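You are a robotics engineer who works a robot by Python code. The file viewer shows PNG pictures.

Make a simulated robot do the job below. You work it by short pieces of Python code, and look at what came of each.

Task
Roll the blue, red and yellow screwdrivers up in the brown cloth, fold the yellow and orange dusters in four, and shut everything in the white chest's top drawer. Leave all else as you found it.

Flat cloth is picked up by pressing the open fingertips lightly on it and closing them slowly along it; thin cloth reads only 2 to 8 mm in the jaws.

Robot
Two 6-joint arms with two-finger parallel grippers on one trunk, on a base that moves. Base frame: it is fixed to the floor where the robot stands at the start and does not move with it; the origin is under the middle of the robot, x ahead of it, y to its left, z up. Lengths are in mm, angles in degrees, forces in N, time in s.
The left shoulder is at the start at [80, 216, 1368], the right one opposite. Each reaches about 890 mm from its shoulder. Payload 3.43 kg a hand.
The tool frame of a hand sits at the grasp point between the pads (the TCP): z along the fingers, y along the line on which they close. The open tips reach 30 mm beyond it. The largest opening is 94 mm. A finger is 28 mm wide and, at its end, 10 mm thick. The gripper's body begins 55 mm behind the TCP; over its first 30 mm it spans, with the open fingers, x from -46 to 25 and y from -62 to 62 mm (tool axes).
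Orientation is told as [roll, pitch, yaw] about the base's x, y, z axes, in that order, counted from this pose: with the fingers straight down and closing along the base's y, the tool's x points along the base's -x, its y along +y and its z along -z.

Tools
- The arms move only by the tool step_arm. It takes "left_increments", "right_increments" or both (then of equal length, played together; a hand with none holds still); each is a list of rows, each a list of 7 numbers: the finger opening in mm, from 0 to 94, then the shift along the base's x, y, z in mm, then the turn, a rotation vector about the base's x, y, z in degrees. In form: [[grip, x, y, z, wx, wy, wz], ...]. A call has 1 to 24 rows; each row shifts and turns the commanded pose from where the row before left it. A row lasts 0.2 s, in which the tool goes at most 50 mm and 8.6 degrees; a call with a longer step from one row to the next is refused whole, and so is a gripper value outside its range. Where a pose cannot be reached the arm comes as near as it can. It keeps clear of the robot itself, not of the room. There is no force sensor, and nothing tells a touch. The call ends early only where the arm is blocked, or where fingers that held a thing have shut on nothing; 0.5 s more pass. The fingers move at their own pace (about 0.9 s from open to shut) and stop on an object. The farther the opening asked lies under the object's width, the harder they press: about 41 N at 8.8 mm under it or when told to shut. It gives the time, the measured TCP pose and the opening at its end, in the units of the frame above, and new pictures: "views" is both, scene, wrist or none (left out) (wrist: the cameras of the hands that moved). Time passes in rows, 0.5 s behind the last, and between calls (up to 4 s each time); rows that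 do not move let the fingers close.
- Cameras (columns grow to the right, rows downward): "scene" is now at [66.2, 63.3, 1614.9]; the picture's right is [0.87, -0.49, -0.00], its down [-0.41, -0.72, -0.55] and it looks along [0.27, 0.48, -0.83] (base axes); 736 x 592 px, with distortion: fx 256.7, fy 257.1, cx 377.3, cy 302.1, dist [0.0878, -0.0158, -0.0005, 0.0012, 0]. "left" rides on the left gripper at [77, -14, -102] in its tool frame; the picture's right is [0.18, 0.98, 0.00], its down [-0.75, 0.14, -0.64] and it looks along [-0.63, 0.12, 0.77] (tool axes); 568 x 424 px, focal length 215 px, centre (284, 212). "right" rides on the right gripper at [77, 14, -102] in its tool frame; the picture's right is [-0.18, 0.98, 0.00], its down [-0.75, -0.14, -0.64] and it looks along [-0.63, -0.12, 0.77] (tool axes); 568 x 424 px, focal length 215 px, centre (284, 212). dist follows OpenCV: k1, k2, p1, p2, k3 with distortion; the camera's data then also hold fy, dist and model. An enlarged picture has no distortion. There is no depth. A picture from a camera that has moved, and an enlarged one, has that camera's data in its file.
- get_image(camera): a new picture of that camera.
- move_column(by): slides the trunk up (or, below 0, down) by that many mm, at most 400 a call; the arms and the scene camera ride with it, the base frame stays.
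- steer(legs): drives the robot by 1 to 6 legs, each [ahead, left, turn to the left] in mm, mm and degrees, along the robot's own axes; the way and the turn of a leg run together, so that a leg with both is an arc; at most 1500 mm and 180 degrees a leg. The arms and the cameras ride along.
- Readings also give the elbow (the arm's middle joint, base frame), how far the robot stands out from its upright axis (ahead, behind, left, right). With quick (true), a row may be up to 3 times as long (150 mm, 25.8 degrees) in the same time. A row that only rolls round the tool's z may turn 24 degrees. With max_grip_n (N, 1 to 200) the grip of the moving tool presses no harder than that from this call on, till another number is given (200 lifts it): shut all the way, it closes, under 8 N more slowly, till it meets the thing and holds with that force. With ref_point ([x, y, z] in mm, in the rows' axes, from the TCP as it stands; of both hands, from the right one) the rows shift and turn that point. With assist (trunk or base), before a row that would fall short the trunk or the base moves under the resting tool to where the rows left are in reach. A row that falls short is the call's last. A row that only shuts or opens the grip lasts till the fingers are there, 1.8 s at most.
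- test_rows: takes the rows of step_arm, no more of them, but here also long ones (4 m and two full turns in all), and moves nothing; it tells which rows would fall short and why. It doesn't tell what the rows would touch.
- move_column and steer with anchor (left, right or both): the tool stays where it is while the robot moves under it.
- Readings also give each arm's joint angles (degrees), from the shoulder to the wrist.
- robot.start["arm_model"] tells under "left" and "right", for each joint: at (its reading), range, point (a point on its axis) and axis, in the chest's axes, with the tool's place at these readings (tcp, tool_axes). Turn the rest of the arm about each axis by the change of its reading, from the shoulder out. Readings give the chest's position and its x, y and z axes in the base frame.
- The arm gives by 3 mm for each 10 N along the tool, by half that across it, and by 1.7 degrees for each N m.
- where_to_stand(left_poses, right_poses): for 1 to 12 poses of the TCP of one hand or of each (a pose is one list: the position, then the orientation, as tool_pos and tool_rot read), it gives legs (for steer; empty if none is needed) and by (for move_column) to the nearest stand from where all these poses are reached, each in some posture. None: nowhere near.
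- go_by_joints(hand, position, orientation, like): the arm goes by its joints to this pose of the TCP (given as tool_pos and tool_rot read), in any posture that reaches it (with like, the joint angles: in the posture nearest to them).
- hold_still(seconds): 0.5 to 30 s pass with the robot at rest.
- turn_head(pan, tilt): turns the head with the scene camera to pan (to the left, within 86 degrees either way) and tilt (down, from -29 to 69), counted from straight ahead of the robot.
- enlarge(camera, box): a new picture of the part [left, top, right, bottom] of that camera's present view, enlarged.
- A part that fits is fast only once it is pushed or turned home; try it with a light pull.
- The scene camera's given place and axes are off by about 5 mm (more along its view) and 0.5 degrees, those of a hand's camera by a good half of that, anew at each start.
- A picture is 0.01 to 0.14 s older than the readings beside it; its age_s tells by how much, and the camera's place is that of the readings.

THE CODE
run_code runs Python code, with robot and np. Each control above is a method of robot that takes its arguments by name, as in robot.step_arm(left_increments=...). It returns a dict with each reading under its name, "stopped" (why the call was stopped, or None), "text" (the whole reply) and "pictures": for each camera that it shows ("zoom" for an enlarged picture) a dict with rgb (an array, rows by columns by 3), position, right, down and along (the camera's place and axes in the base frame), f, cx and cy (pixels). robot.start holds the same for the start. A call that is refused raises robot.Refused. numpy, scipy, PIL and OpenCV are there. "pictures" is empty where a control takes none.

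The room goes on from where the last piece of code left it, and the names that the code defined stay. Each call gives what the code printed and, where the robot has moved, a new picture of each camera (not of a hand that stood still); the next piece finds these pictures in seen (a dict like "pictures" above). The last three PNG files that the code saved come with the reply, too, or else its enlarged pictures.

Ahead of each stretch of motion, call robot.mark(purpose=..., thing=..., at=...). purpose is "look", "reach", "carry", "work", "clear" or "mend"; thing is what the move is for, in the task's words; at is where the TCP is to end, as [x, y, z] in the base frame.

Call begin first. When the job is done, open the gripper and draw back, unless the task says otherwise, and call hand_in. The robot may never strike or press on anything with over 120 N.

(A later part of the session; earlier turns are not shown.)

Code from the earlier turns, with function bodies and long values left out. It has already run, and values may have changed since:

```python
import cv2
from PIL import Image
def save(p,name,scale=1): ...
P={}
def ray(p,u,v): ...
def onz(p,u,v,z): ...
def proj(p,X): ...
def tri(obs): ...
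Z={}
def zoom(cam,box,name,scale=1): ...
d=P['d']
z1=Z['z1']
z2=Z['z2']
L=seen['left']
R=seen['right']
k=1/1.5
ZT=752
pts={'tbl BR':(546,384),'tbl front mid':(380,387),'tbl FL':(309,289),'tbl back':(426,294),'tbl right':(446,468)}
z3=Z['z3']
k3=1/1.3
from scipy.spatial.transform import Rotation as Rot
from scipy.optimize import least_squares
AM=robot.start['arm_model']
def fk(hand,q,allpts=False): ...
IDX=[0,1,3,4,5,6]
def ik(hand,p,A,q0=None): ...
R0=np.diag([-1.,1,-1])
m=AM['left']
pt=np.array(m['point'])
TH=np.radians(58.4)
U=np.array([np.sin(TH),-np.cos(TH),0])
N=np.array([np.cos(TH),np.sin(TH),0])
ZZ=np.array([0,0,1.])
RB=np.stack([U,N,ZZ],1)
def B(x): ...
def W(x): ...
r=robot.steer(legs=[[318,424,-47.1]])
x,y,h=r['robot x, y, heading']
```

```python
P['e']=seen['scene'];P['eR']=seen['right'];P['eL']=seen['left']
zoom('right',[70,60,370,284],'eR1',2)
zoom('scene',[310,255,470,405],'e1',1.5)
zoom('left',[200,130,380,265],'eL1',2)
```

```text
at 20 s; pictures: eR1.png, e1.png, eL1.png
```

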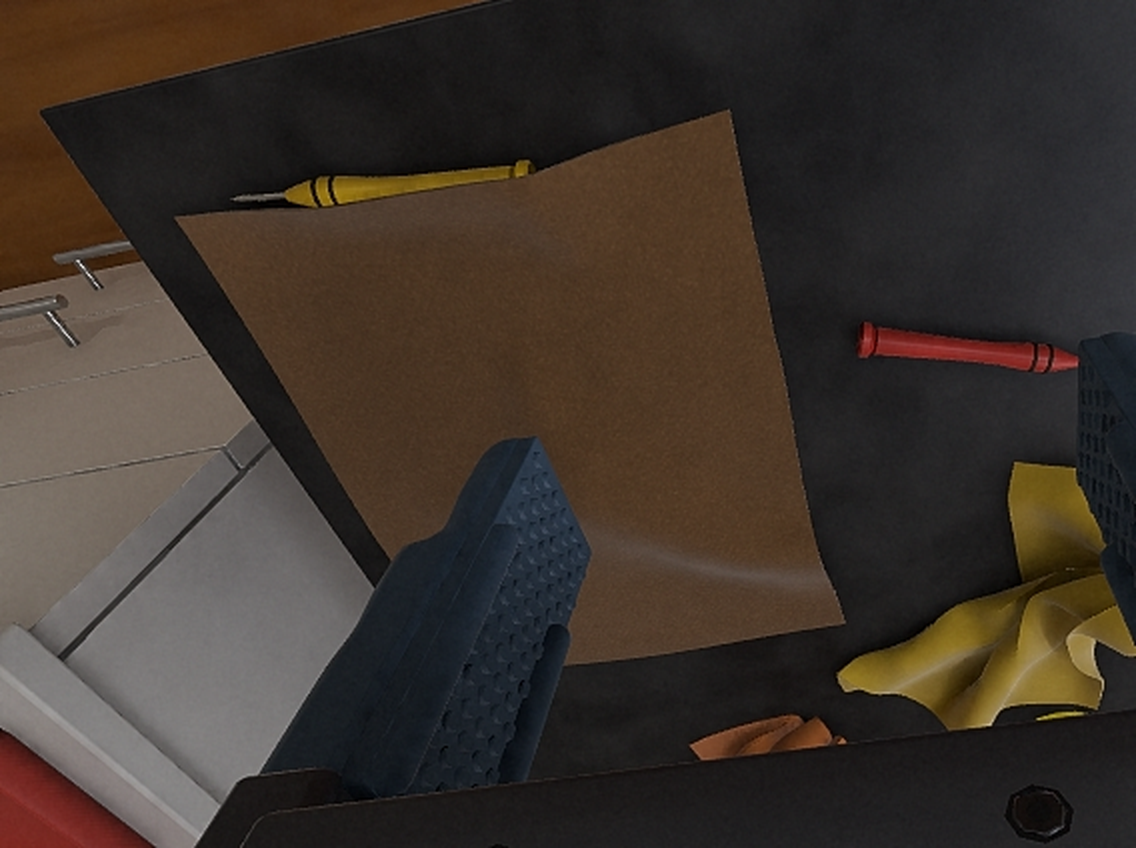

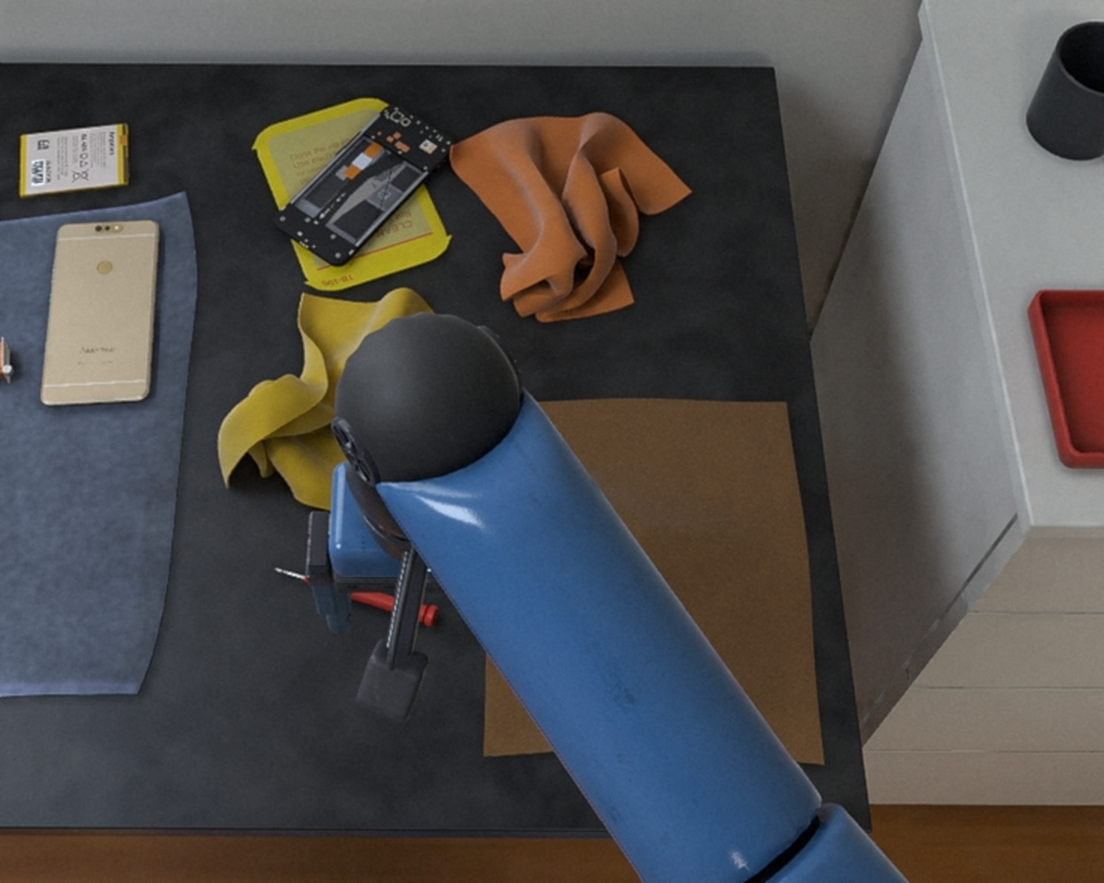

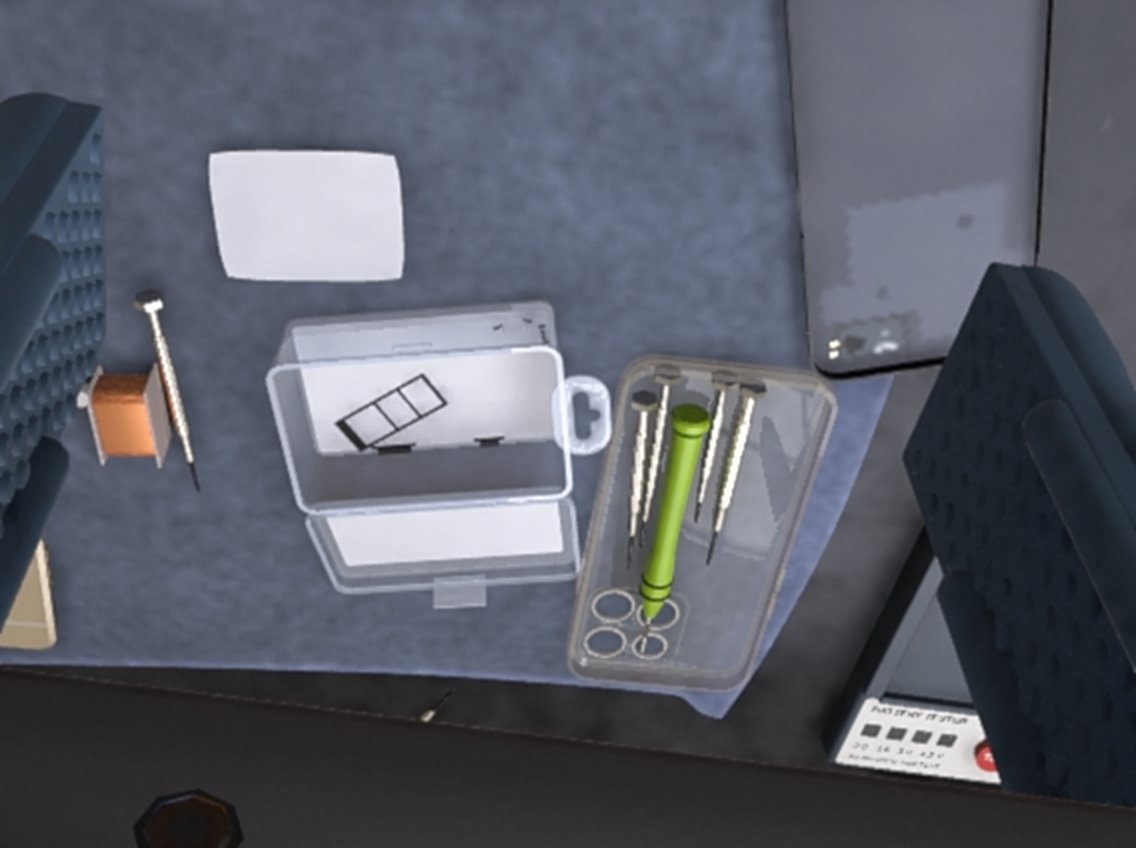

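```python
zoom('left',[440,110,568,260],'eL2',2)
zoom('scene',[90,280,200,400],'e2',1.5)
im=Image.fromarray(Z['z2']['rgb']).crop((100,140,260,290)).resize((960,900),Image.LANCZOS); im.save('crop.png')
```

```text
at 20 s; pictures: eL2.png, e2.png, crop.png
```

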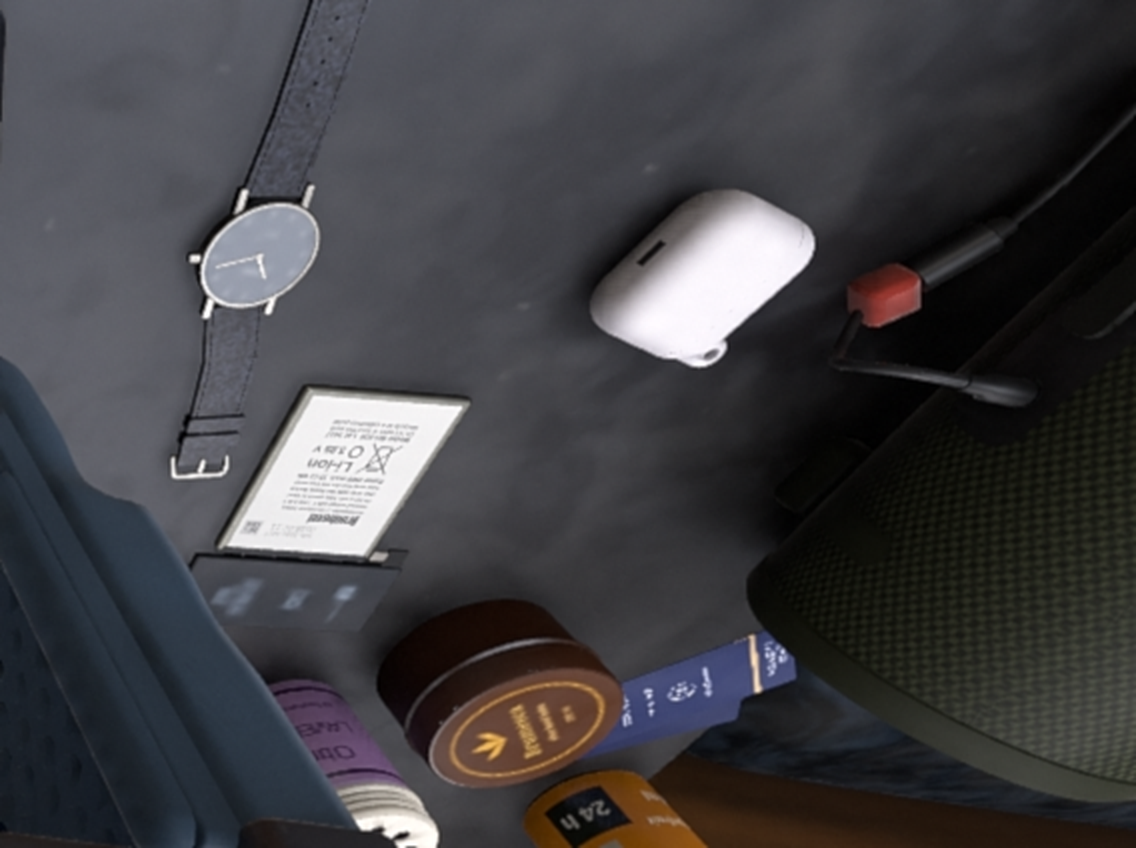

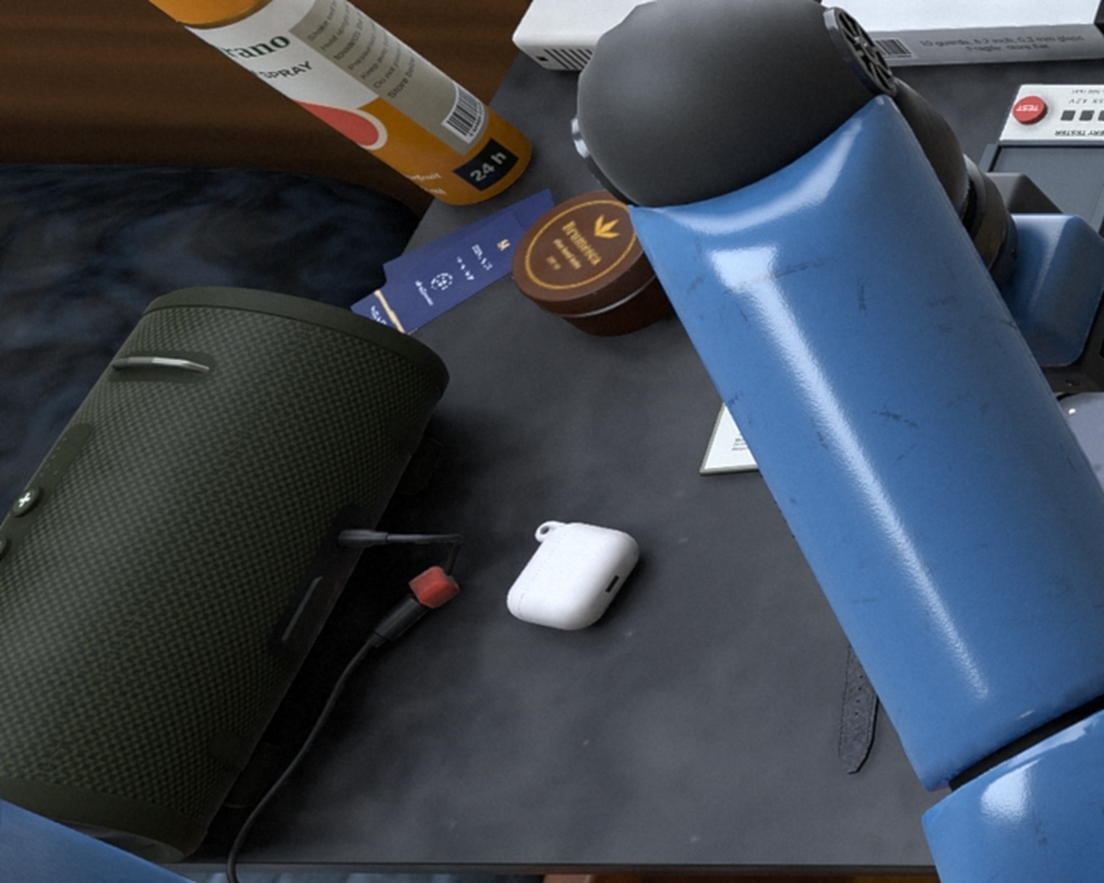

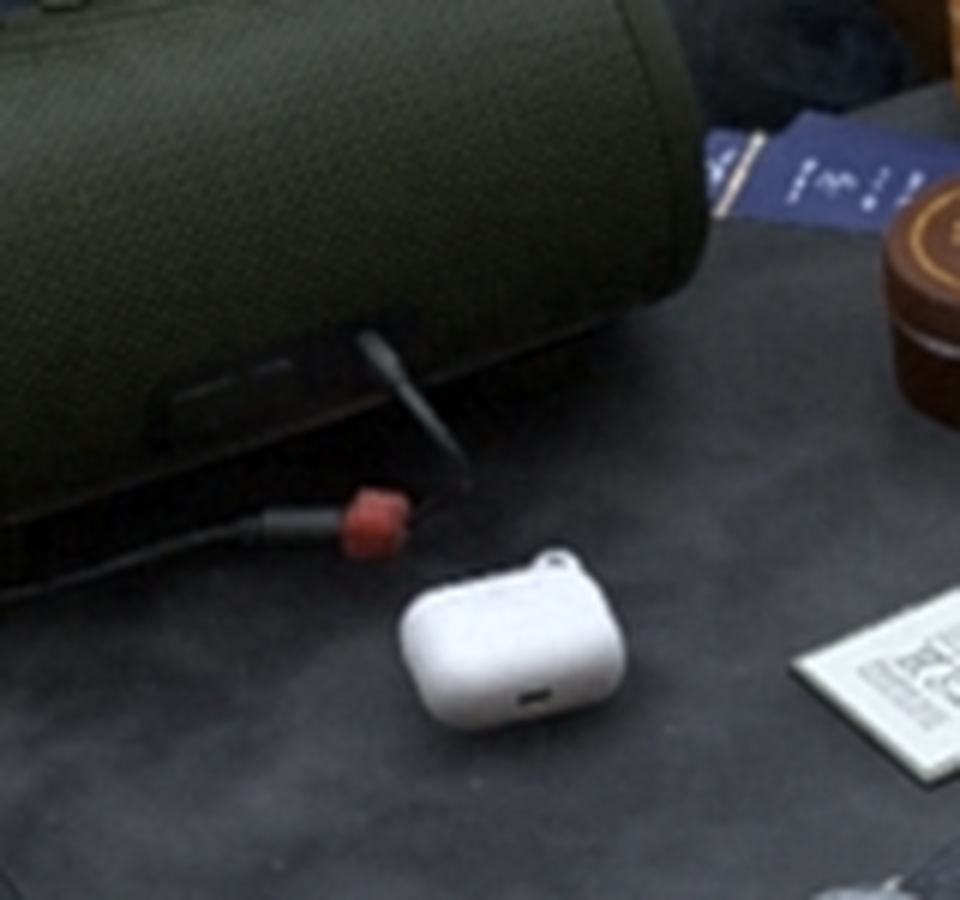

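```python
from PIL import ImageDraw
def ortho(p,u0,u1,n0,n1,z,res=2.0,grid=50,gain=1.0,draw=True):
    us=np.arange(u0,u1,1/res); ns=np.arange(n1,n0,-1/res)
    UU,NN=np.meshgrid(us,ns); X=np.stack([UU,NN,np.full_like(UU,z)],-1).reshape(-1,3)@RB.T
    uv=proj(p,X).reshape(len(ns),len(us),2).astype(np.float32)
    img=cv2.remap(np.ascontiguousarray(p['rgb']),uv[...,0],uv[...,1],cv2.INTER_CUBIC)
    if gain!=1: img=(255*(img/255.)**(1/gain)).astype(np.uint8)
    if not draw: return img
    im=Image.fromarray(img); dr=ImageDraw.Draw(im,'RGBA')
    for u in range(int(np.ceil(u0/grid))*grid,int(u1),grid):
        dr.line([((u-u0)*res,0),((u-u0)*res,im.height)],fill=(0,255,255,60)); dr.text(((u-u0)*res+2,2),str(u),fill=(0,255,255,255))
    for n in range(int(np.ceil(n0/grid))*grid,int(n1),grid):
        dr.line([(0,(n1-n)*res),(im.width,(n1-n)*res)],fill=(0,255,255,60)); dr.text((2,(n1-n)*res+2),str(n),fill=(0,255,255,255))
    return im
def hcat(ims):
    ims=[Image.fromarray(i) if isinstance(i,np.ndarray) else i for i in ims]
    o=Image.new('RGB',(sum(i.width for i in ims),max(i.height for i in ims)));x=0
    for i in ims: o.paste(i,(x,0));x+=i.width
    return o
eR1=Z['eR1'];e1=Z['e1']
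def T(*obs):
    X,e=tri(obs); return W(X).round(1),e
print('FL',T((z1,185*k,532*k),(e1,484*k,755*k),(eR1,731/2,110/2)))
print('FR',T((z1,399*k,820*k),(e1,824*k,765*k),(eR1,175/2,216/2)))
print('BL',T((z1,447*k,363*k),(eR1,845/2,624/2)))
print('BR',T((z1,687*k,598*k),(e1,785*k,402*k)))
print('tbl FR',T((e1,872*k,831*k),(eR1,41/2,110/2)))
print('tbl BR',T((e1,774*k,67*k),(z1,997*k,402*k)))
hcat([ortho(p,-560,-230,410,800,752,1.6,gain=1.5) for p in (z1,eR1,e1)]).save('o.png')
ims=[]
for p in (z1,eR1):
    g=ortho(p,-560,-230,410,800,752,2,draw=False).astype(float)
    g=cv2.GaussianBlur(g,(0,0),3); c=g[300:500,200:450].mean((0,1))
    ims.append(np.clip((g-c)*7+128,0,255).astype(np.uint8))
hcat(ims).save('o2.png')
```

```text
FL (array([-496.3,  473.5,  741.5]), [1.1, 3.0, 3.2])
FR (array([-280.5,  465.2,  751.8]), [2.7, 4.4, 4.2])
BL (array([-493.3,  719.1,  754.7]), [4.2, 4.2])
BR (array([-277.7,  730.2,  734.2]), [0.1, 0.1])
tbl FR (array([-260.7,  425. ,  758.1]), [2.6, 2.6])
tbl BR (array([-251.5, 1051.5,  730.2]), [0.5, 0.5])
at 20 s; pictures: o.png, o2.png
```

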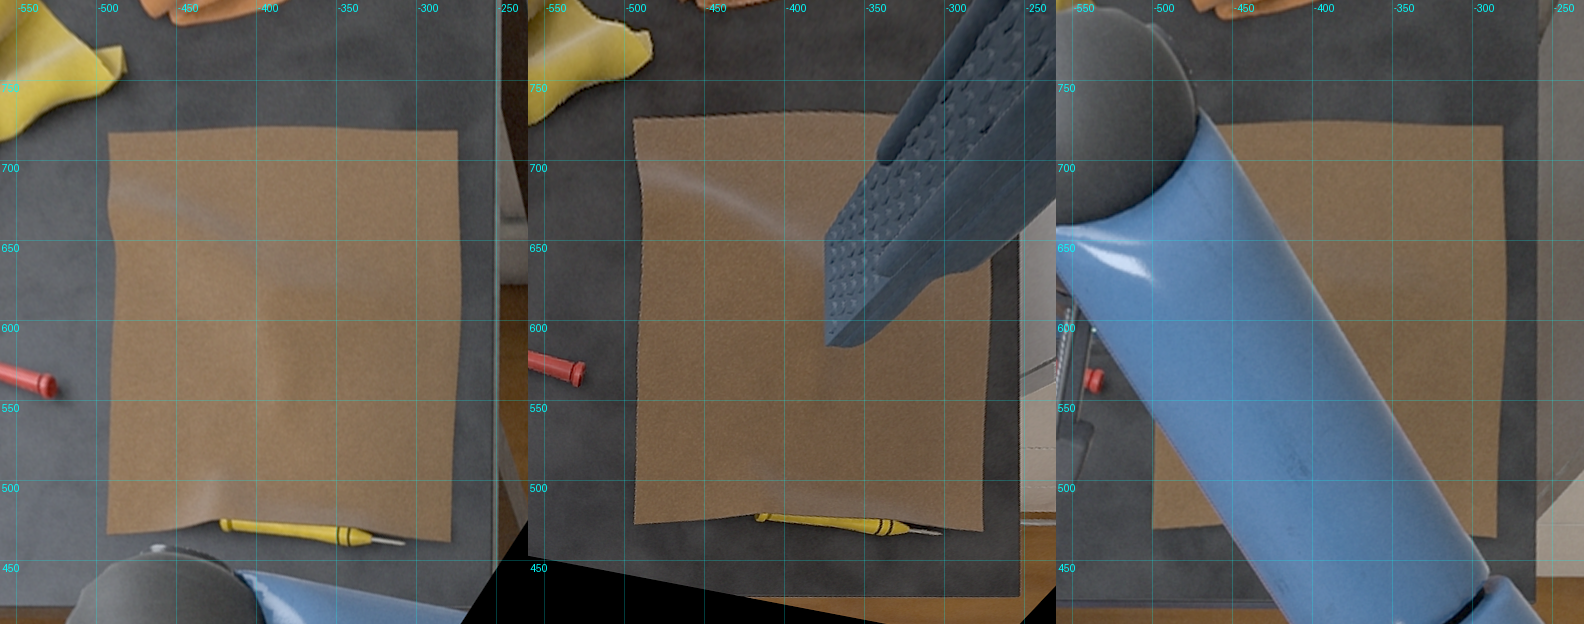

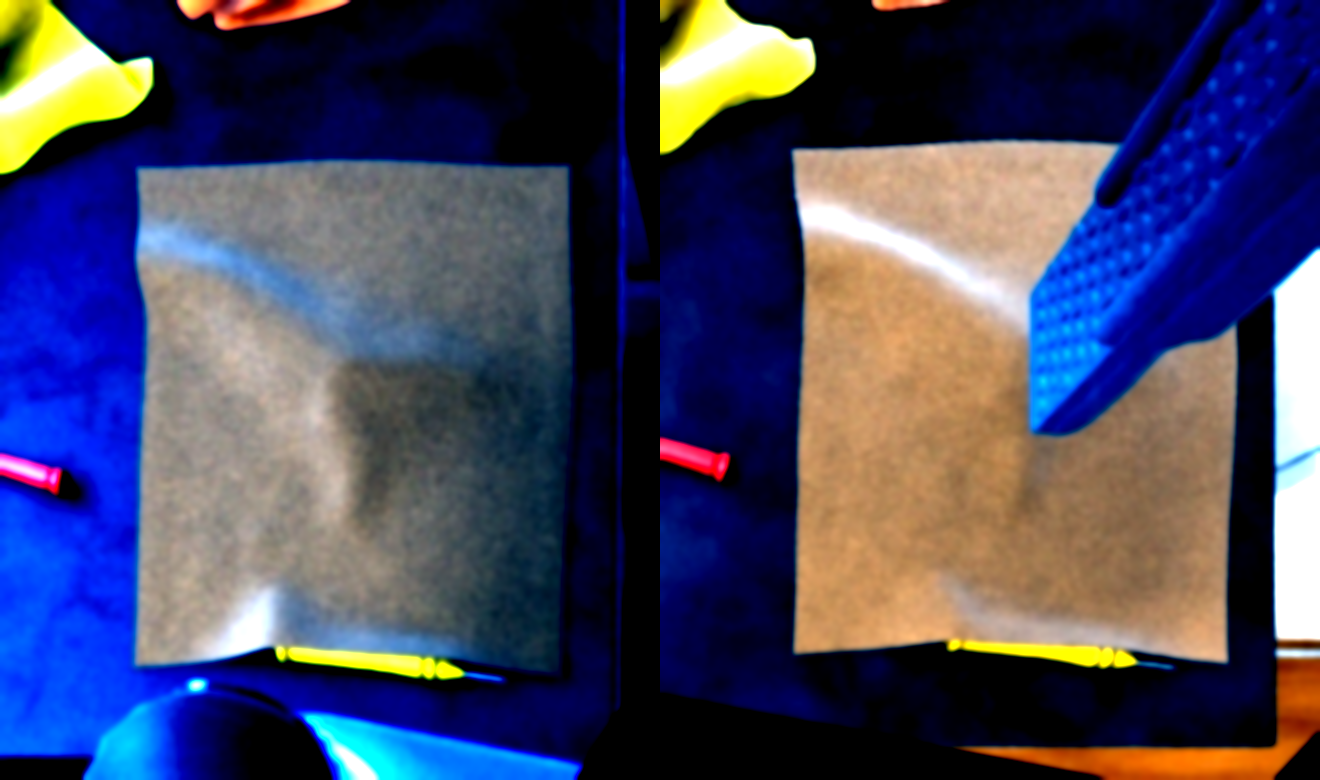

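```python
from scipy.spatial.transform import Slerp
# tool orientation in the room frame: yaw 0 = fingers down, closing along u, camera toward the robot
A0=np.array([[0,-1,0],[-1,0,0],[0,0,-1.]])
def ori(yaw=0,fwd=0,side=0):
    # fwd>0: fingers point toward +n ; side>0: fingers point toward +u
    return Rot.from_rotvec([np.radians(fwd),0,0]).as_matrix()@Rot.from_rotvec([0,-np.radians(side),0]).as_matrix()@Rot.from_rotvec([0,0,np.radians(yaw)]).as_matrix()@A0
LAST={}
def meas(h,r=None):
    r=r or LAST
    return W(r[h+'_tool_pos']), RB.T@Rot.from_euler('xyz',r[h+'_tool_rot'],degrees=True).as_matrix()@R0
CMD={}
def sync(r,hands=('left','right')):
    LAST.update({k:v for k,v in r.items() if k!='pictures'})
    for h in hands:
        p,A=meas(h); g=CMD[h][2] if h in CMD else 94
        CMD[h]=[p,A,g]
def status(r=None):
    r=r or LAST
    print('t',r['t'],'stopped',r['stopped'],'chest',W(r['chest position']).round(0))
    for h in ('left','right'):
        p,A=meas(h,r); print(' ',h,p.round(1),'err',(p-CMD[h][0]).round(1),np.degrees(Rot.from_matrix(A@CMD[h][1].T).as_rotvec()).round(1),'gap',r[h+'_finger_gap'],'q',r[h+'_joint angles'])
def wp(p=None,A=None,g=None,n=None): return dict(p=p,A=A,g=g,n=n)
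def expand(h,wps,v=42,w=8.0):
    p,A,g=CMD[h]; out=[]
    for k_ in wps:
        p2=p if k_['p'] is None else np.array(k_['p'],float); A2=A if k_['A'] is None else k_['A']; g2=g if k_['g'] is None else k_['g']
        rv=Rot.from_matrix(A2@A.T).as_rotvec()
        n=k_['n'] or max(1,int(np.ceil(max(np.linalg.norm(p2-p)/v,np.degrees(np.linalg.norm(rv))/w))))
        for i in range(1,n+1):
            s_=i/n; out.append((p+(p2-p)*s_,Rot.from_rotvec(rv*s_).as_matrix()@A,g+(g2-g)*s_))
        p,A,g=p2,A2,g2
    return out
def torows(h,poses):
    p,A,g=CMD[h]; rows=[]
    for p2,A2,g2 in poses:
        rows.append([float(np.clip(g2,0,94))]+[float(x) for x in B(p2-p)]+[float(x) for x in np.degrees(B(Rot.from_matrix(A2@A.T).as_rotvec()))])
        p,A=p2,A2
    return rows
def plan(left=None,right=None,v=42):
    ps={}
    for h,x in (('left',left),('right',right)):
        if x is not None: ps[h]=expand(h,x,v) if isinstance(x[0],dict) else list(x)
    n=max(len(x) for x in ps.values())
    for h in ps: ps[h]+= [ps[h][-1]]*(n-len(ps[h]))
    return ps,n
def check(left=None,right=None,v=42,chest=None,every=1,verbose=True):
    ps,n=plan(left,right,v)
    c=W(LAST['chest position']) if chest is None else np.array(chest,float); CA=RB.T@np.array(LAST['chest axes']).T
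    ok=True
    for h in ps:
        q=np.array(LAST[h+'_joint angles']); Q=[];bad=[]
        for i,(p,A,g) in enumerate(ps[h]):
            if i%every and i!=n-1: continue
            q,e=ik(h,CA.T@(p-c),CA.T@A,q); Q.append(q)
            if e>1: bad.append((i,round(e)))
        Q=np.array(Q); ok&=not bad
        if verbose: print(h,n,'rows; bad',bad,'min',Q.min(0).round(0),'max',Q.max(0).round(0),'maxstep',np.abs(np.diff(Q,axis=0)).max().round(0) if len(Q)>1 else 0)
    return ok
def go(left=None,right=None,v=42,views=None,quiet=False,**kw):
    ps,n=plan(left,right,v)
    nch=int(np.ceil(n/24)); cuts=np.linspace(0,n,nch+1).round().astype(int)
    for a_,b_ in zip(cuts[:-1],cuts[1:]):
        args={h+'_increments':torows(h,ps[h][a_:b_]) for h in ps}
        if views and b_==n: args['views']=views
        r=robot.step_arm(**args,**kw)
        for h in ps: CMD[h]=list(ps[h][b_-1])
        LAST.update({k:v_ for k,v_ in r.items() if k!='pictures'})
        if r['stopped']:
            print('STOPPED',r['stopped']); status(); print(r['text']); sync(r,list(ps)); raise RuntimeError('stopped')
    if not quiet: status()
    return r
def mark(purpose,thing,at): robot.mark(purpose=purpose,thing=thing,at=[float(round(x)) for x in B(at)])
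sync(r); status()
print(meas('left')[1].round(2))
hcat([ortho(z1,-800,-230,410,1050,750,1.3,gain=1.3),ortho(e1,-800,-230,410,1050,750,1.3,gain=1.3)]).save('o.png')
```

```text
t 20.1 stopped None chest [-504.  111. 1487.]
  left [-951.4  544.7 1035.3] err [0. 0. 0.] [0. 0. 0.] gap 94.0 q [33.4, 13.2, 0.0, 101.3, -0.1, -114.6, -33.4]
  right [-518.4  499.7  977.4] err [0. 0. 0.] [0. 0. 0.] gap 94.0 q [-36.8, 5.4, 0.0, 100.8, 0.1, -106.3, 36.9]
[[-0. -1. -0.]
 [-1.  0. -0.]
 [ 0. -0. -1.]]
at 20 s; pictures: o.png
```

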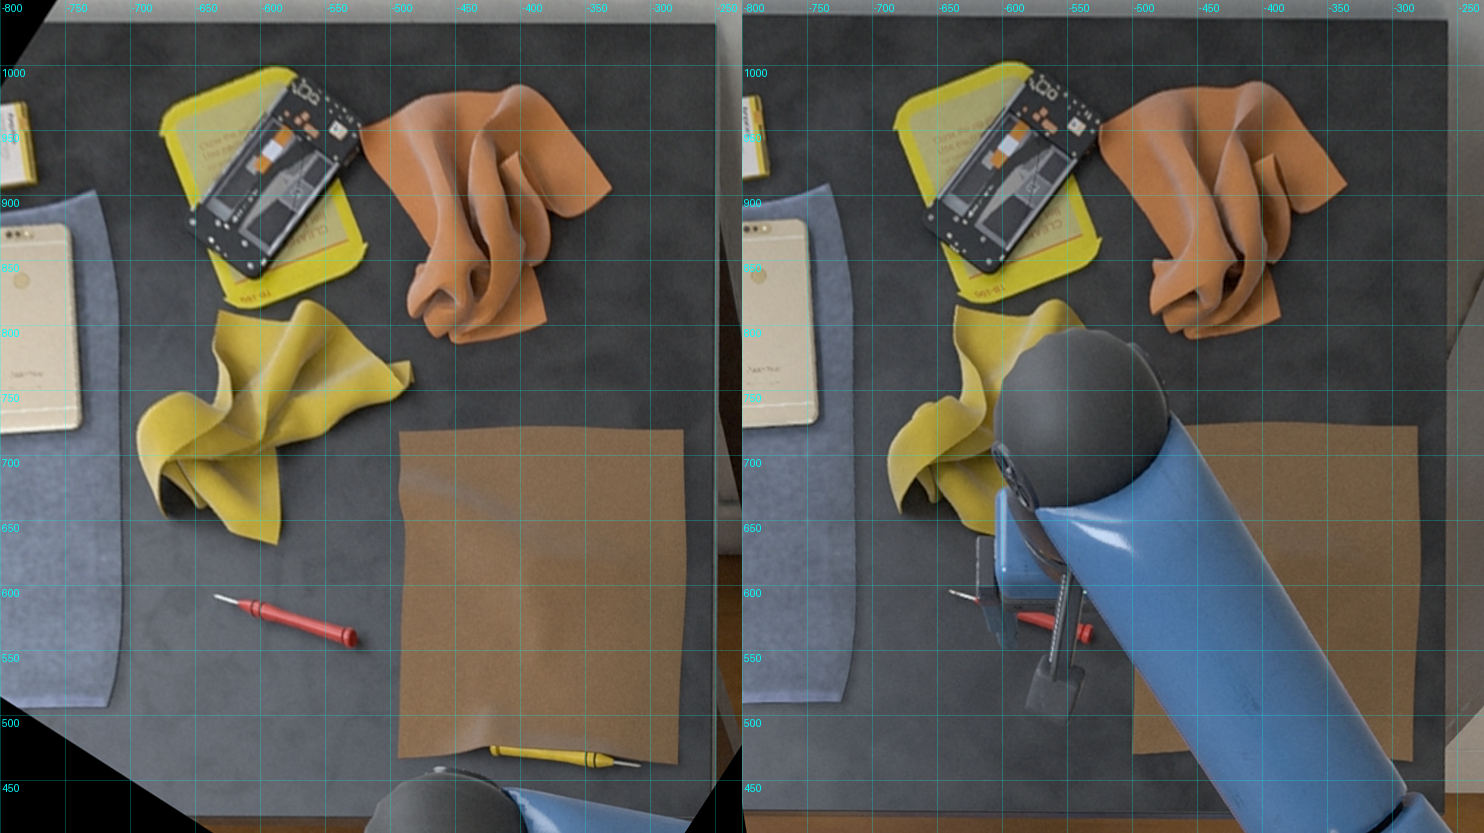

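```python
mark('reach','the brown cloth',[-390,705,840])
r=robot.steer(legs=[[58,-59,0.3]])
r=robot.move_column(by=-120); sync(r); status()
x,y,h=r['robot x, y, heading']; print(W([x,y,0]),h)
P['f']=robot.get_image(camera='right')['pictures']['right']
zoom('right',[130,20,400,222],'fR')
rt=[wp([-390,702,840],ori(90),44)]
lf=[wp([-680,560,905],ori(0),50)]
if check(left=lf,right=rt): r=go(left=lf,right=rt)
```

```text
t 23.9 stopped None chest [-444.  169. 1368.]
  left [-892.9  601.4  916.7] err [0. 0. 0.] [0. 0. 0.] gap 94.0 q [33.3, 13.2, 0.0, 101.3, -0.1, -114.6, -33.3]
  right [-460.7  557.9  858.5] err [0. 0. 0.] [0. 0. 0.] gap 94.0 q [-36.8, 5.5, 0.0, 100.7, 0.1, -106.2, 36.9]
[-446.3  166.2    0. ] 58.2
left 12 rows; bad [(0, 2), (1, 4), (2, 4), (3, 4), (4, 4), (5, 3), (6, 3), (7, 3), (8, 3), (9, 3), (10, 3), (11, 3)] min [   4.   -5.    0.  106.   -0. -115.  -30.] max [  30.    9.    0.  120.   -0. -115.   -4.] maxstep 6.0
right 12 rows; bad [] min [ -35.    6.    0.   77.    0. -106.  -70.] max [-20.  20.   0.  99.   0. -97.  28.] maxstep 9.0
at 24 s; pictures: scene, right, left, fR.png
```

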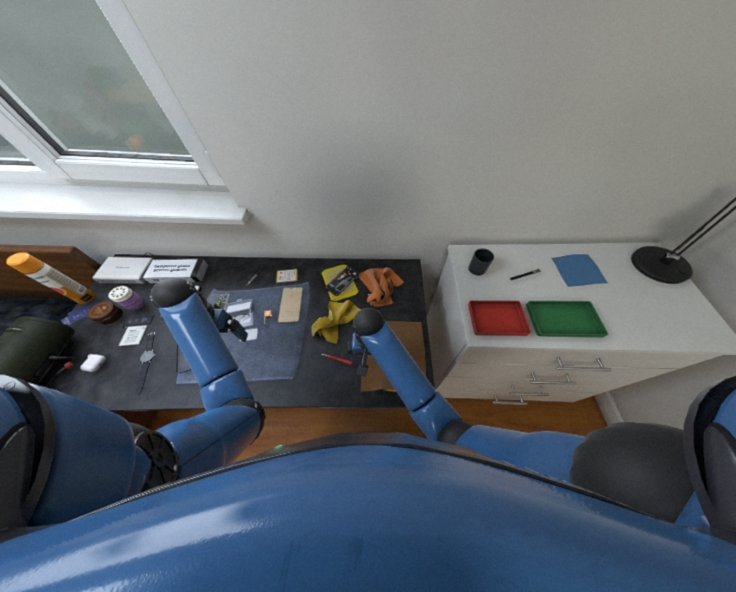

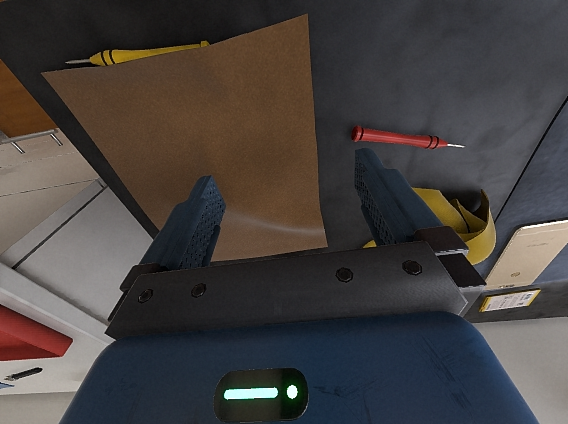

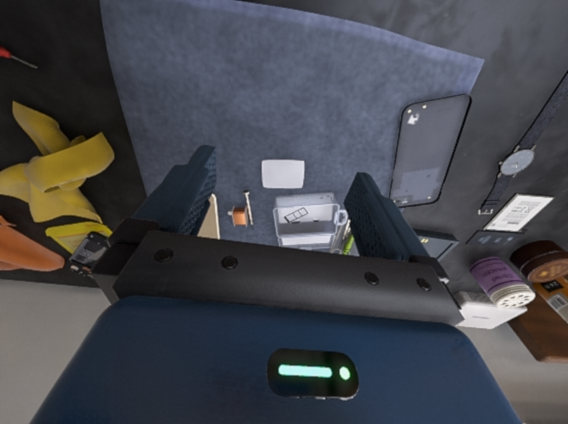

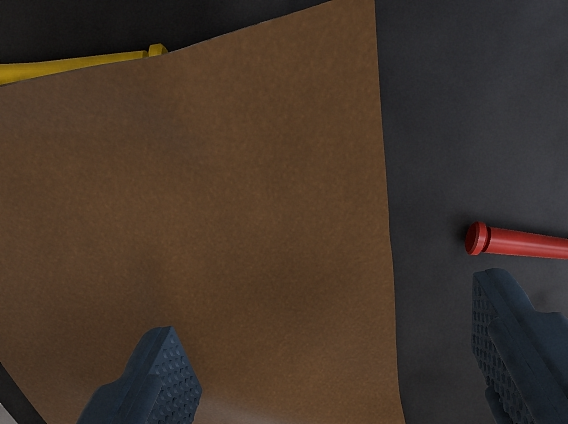

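```python
P['fR']=seen['right'];P['fS']=seen['scene'];P['fL']=seen['left']
zoom('right',[20,0,200,134],'fR2');zoom('right',[240,0,420,134],'fR3');zoom('right',[300,100,480,260],'fR4')
rt=[wp([-390,702,840],ori(90),44)]
lf=[wp([-660,540,860],ori(0),44)]
if check(left=lf,right=rt): r=go(left=lf,right=rt)
```

```text
left 12 rows; bad [] min [   0.   -9.    0.  106.   -0. -114.  -29.] max [  29.    8.    0.  117.   -0. -108.   -0.] maxstep 7.0
right 12 rows; bad [] min [ -35.    6.    0.   77.    0. -106.  -70.] max [-20.  20.   0.  99.   0. -97.  28.] maxstep 9.0
t 26.6 stopped None chest [-444.  169. 1368.]
  left [-660.5  539.7  859. ] err [-0.5 -0.3 -1. ] [-0.2 -0.   0.2] gap 44.5 q [0.1, -9.4, 0.0, 116.9, 0.0, -107.6, 0.0]
  right [-389.2  701.9  839.5] err [ 0.8 -0.1 -0.5] [-0.1 -0.   0.1] gap 44.1 q [-19.5, 20.4, 0.0, 77.0, 0.1, -97.4, -70.5]
at 27 s; pictures: scene, right, left, fR2.png, fR3.png, fR4.png
```

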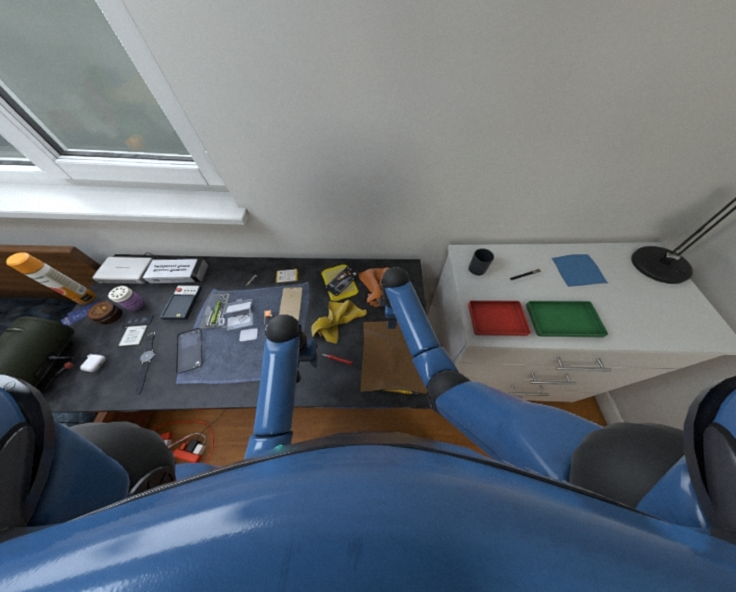

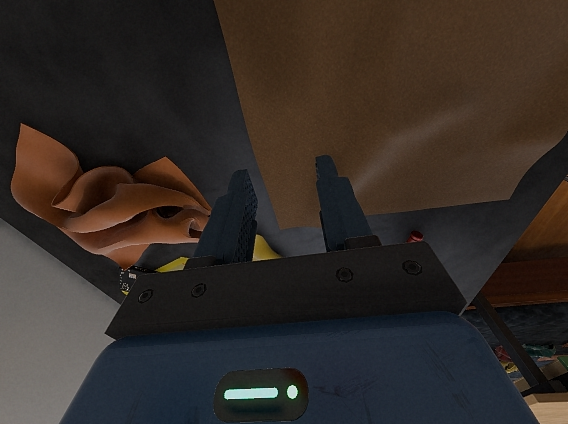

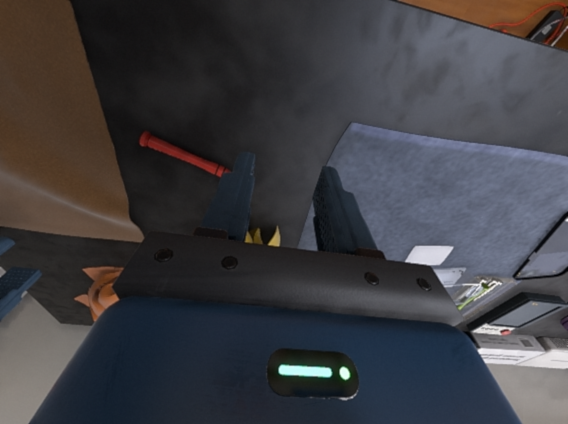

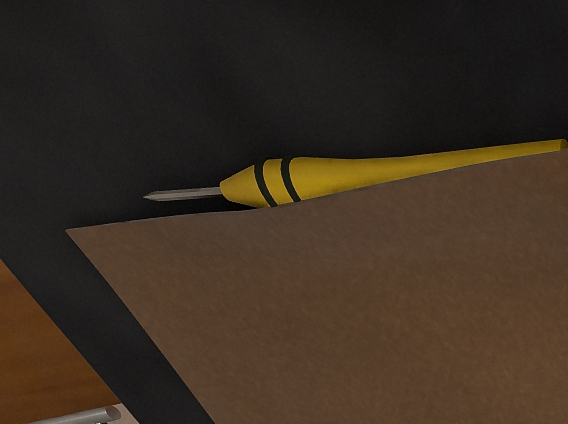

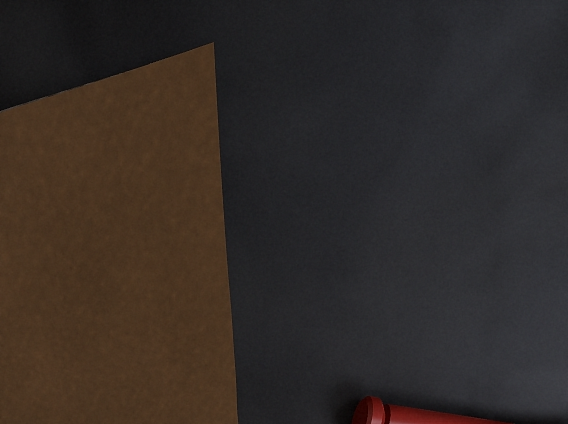

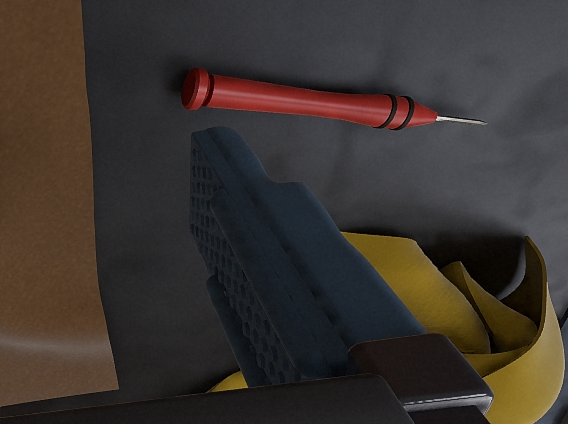

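```python
gR=P['gR']=seen['right'];gL=P['gL']=seen['left'];gS=P['gS']=seen['scene'];fR=P['fR']
print('BL',T((Z['fR4'],118,389),(gR,281,229)))
print('FL',T((Z['fR3'],214,42),(gR,509,199.5)))
print('FL e',T((Z['fR3'],214,42),(eR1,731/2,110/2),(gR,509,199.5)))
print('mat corner',T((gL,352,123),(P['eR'],436,84),(P['eL'],125,39)))
print('red tip',T((Z['fR4'],487,123),(P['fL'],38,67),(P['eL'],81,93)))
print('orange c1',T((gR,21,123),(e1,691*k,192*k),(z1,793*k,403*k)))
print('orange c2',T((gR,166,156),(e1,633*k,302*k),(z1,645*k,419*k)))
zoom('scene',[300,255,440,415],'gS1',1.5)
hcat([ortho(p,-700,-230,410,850,751,1.2,gain=1.4) for p in (Z['gS1'],gR,gL)]).save('o.png')
```

```text
BL (array([-492.9,  724.2,  753.8]), [0.5, 0.5])
FL (array([-493.5,  472.8,  754.9]), [0.2, 0.2])
FL e (array([-494.1,  472.7,  754.4]), [0.5, 0.8, 0.6])
mat corner (array([-721. ,  513.1,  752.4]), [1.4, 2.7, 1.3])
red tip (array([-636.5,  597.7,  755.7]), [0.2, 0.9, 0.8])
orange c1 (array([-331.3,  907.5,  753.3]), [5.4, 4.6, 3.6])
orange c2 (array([-384.5,  817.7,  735.6]), [4.3, 2.0, 2.3])
at 27 s; pictures: gS1.png, o.png
```

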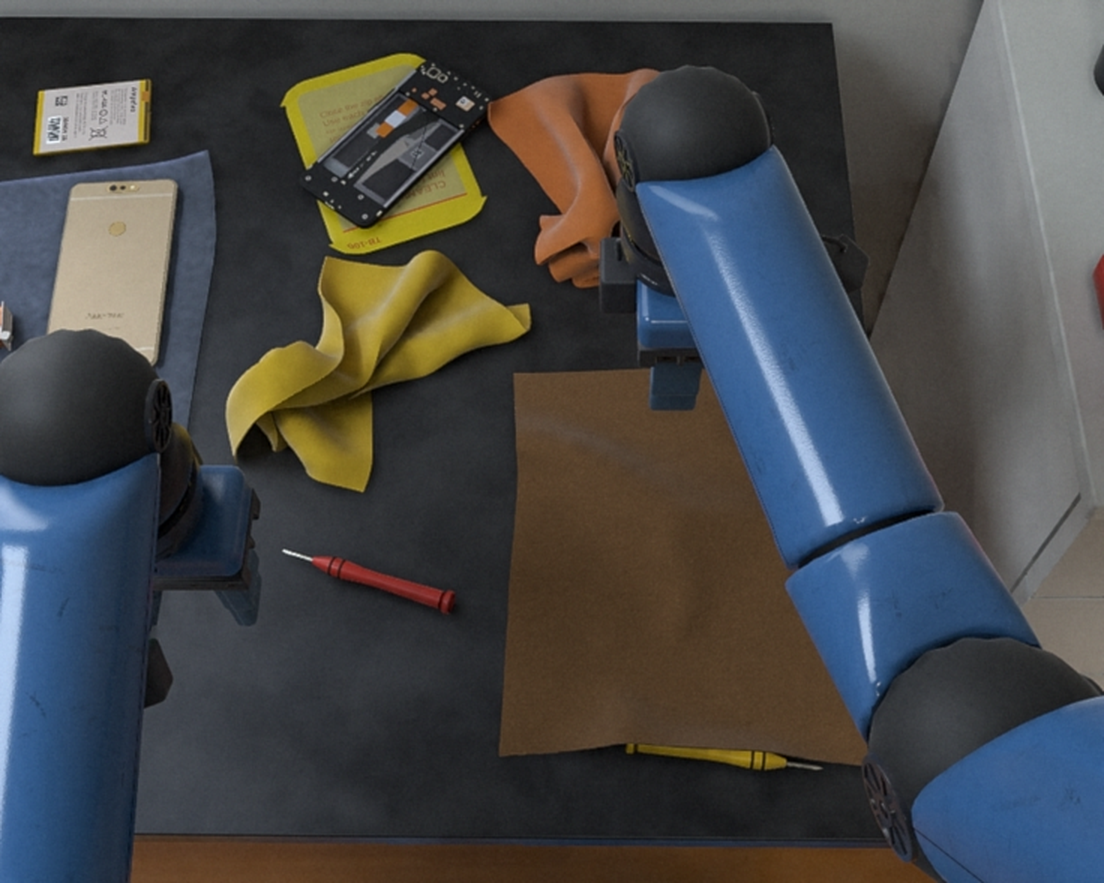

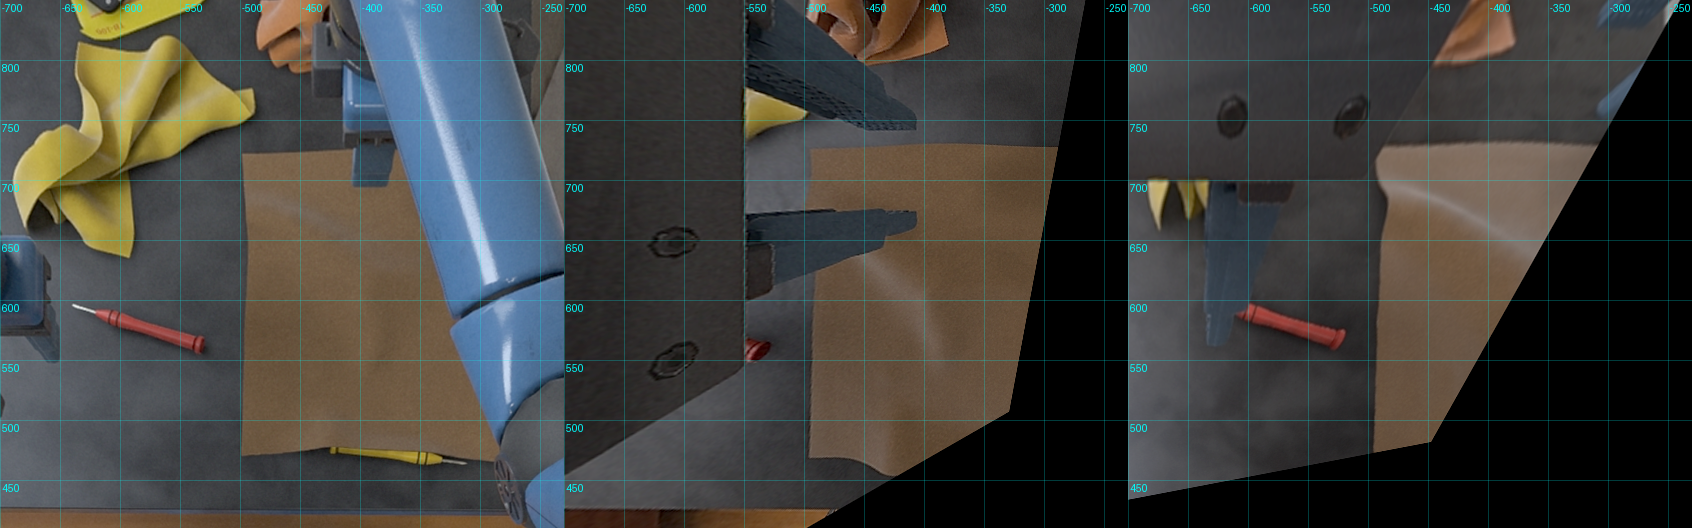

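```python
mark('reach','the brown cloth',[-390,700,781])
r=go(right=[wp([-390,700,795],g=41,n=2),wp([-390,700,786],n=1),wp([-390,700,781],n=2)])
```

```text
t 27.9 stopped None chest [-444.  169. 1368.]
  left [-660.6  539.4  859. ] err [-0.6 -0.6 -1. ] [-0.2 -0.   0.2] gap 44.5 q [0.1, -9.4, 0.0, 116.8, 0.0, -107.6, 0.0]
  right [-389.5  699.3  781.4] err [ 0.5 -0.7  0.4] [-0.1  0.  -0.1] gap 41.0 q [-19.6, 20.8, 0.0, 65.8, 0.0, -86.6, -70.3]
at 28 s; pictures: scene, right
```

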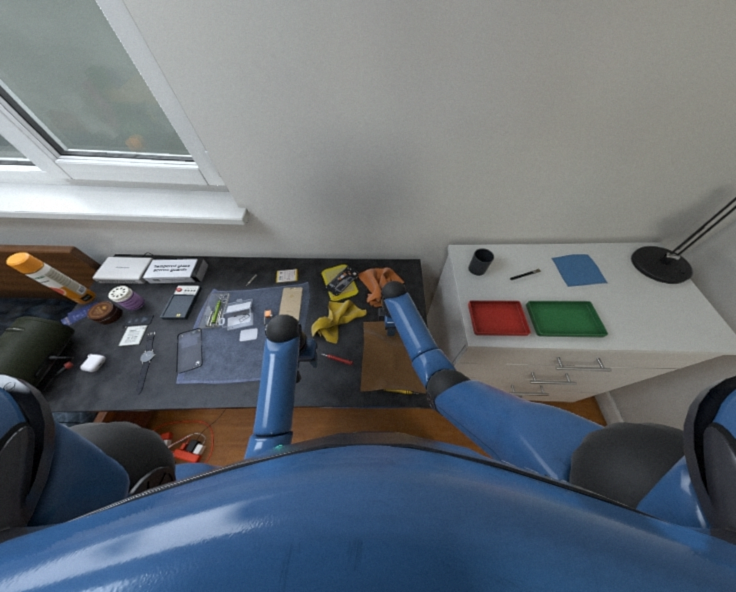

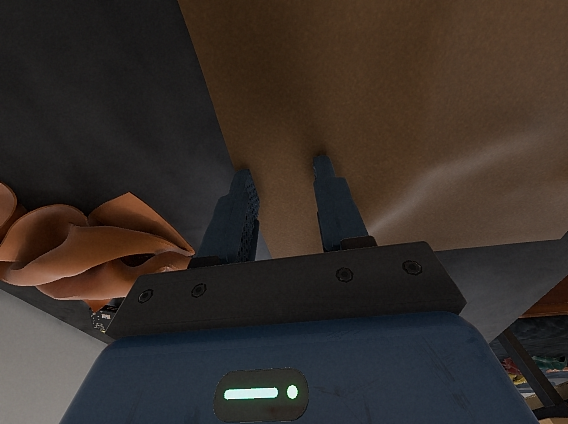

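```python
r=go(right=[wp([-390,700,779],n=1)])
zoom('right',[200,120,380,255],'t',1.5)
```

```text
t 28.4 stopped None chest [-444.  168. 1368.]
  left [-660.6  539.1  859.2] err [-0.6 -0.9 -0.8] [-0.1 -0.   0.2] gap 44.5 q [0.1, -9.4, 0.0, 116.8, 0.0, -107.6, 0.0]
  right [-389.5  699.4  781.1] err [ 0.5 -0.6  2.1] [ 0.1 -0.  -0.1] gap 41.0 q [-19.6, 20.9, 0.0, 65.6, 0.0, -86.4, -70.3]
at 28 s; pictures: scene, t.png
```

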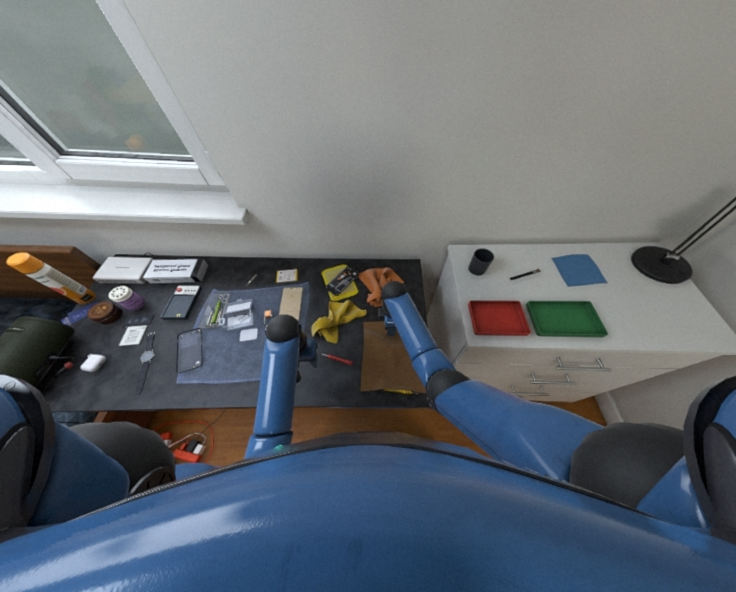

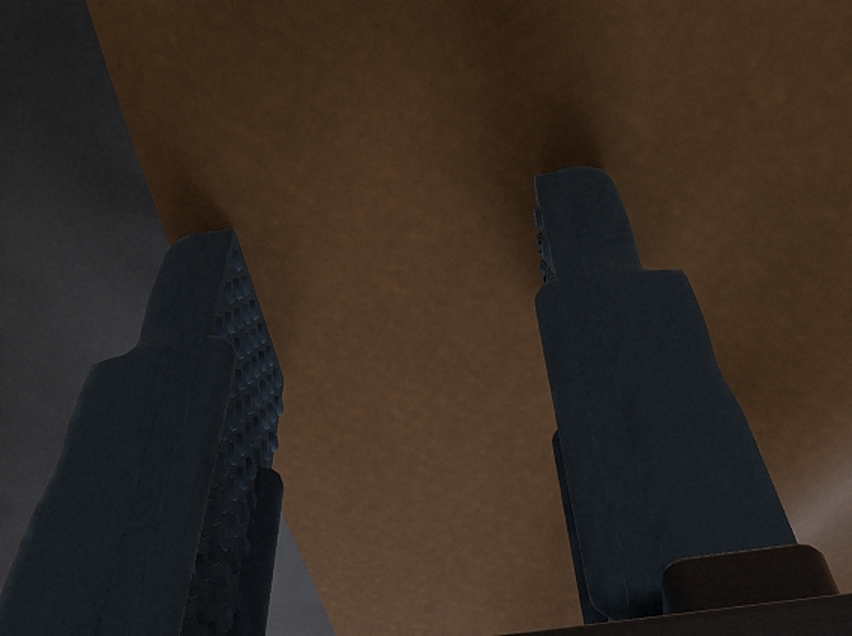

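```python
mark('work','the brown cloth',[-390,700,781])
r=go(right=[wp(g=13,n=5),wp(g=0,n=1)],max_grip_n=25)
zoom('right',[200,120,380,255],'t',1.5)
```

```text
t 31.4 stopped None chest [-444.  168. 1368.]
  left [-660.5  539.1  859.2] err [-0.5 -0.9 -0.8] [-0.1 -0.   0.2] gap 44.5 q [0.1, -9.4, 0.0, 116.8, 0.0, -107.6, 0.0]
  right [-389.7  699.6  781.2] err [ 0.3 -0.4  2.2] [ 0.4  0.2 -0.1] gap 6.8 q [-19.6, 20.6, 0.0, 66.0, 0.0, -86.1, -70.3]
at 31 s; pictures: scene, right, t.png
```

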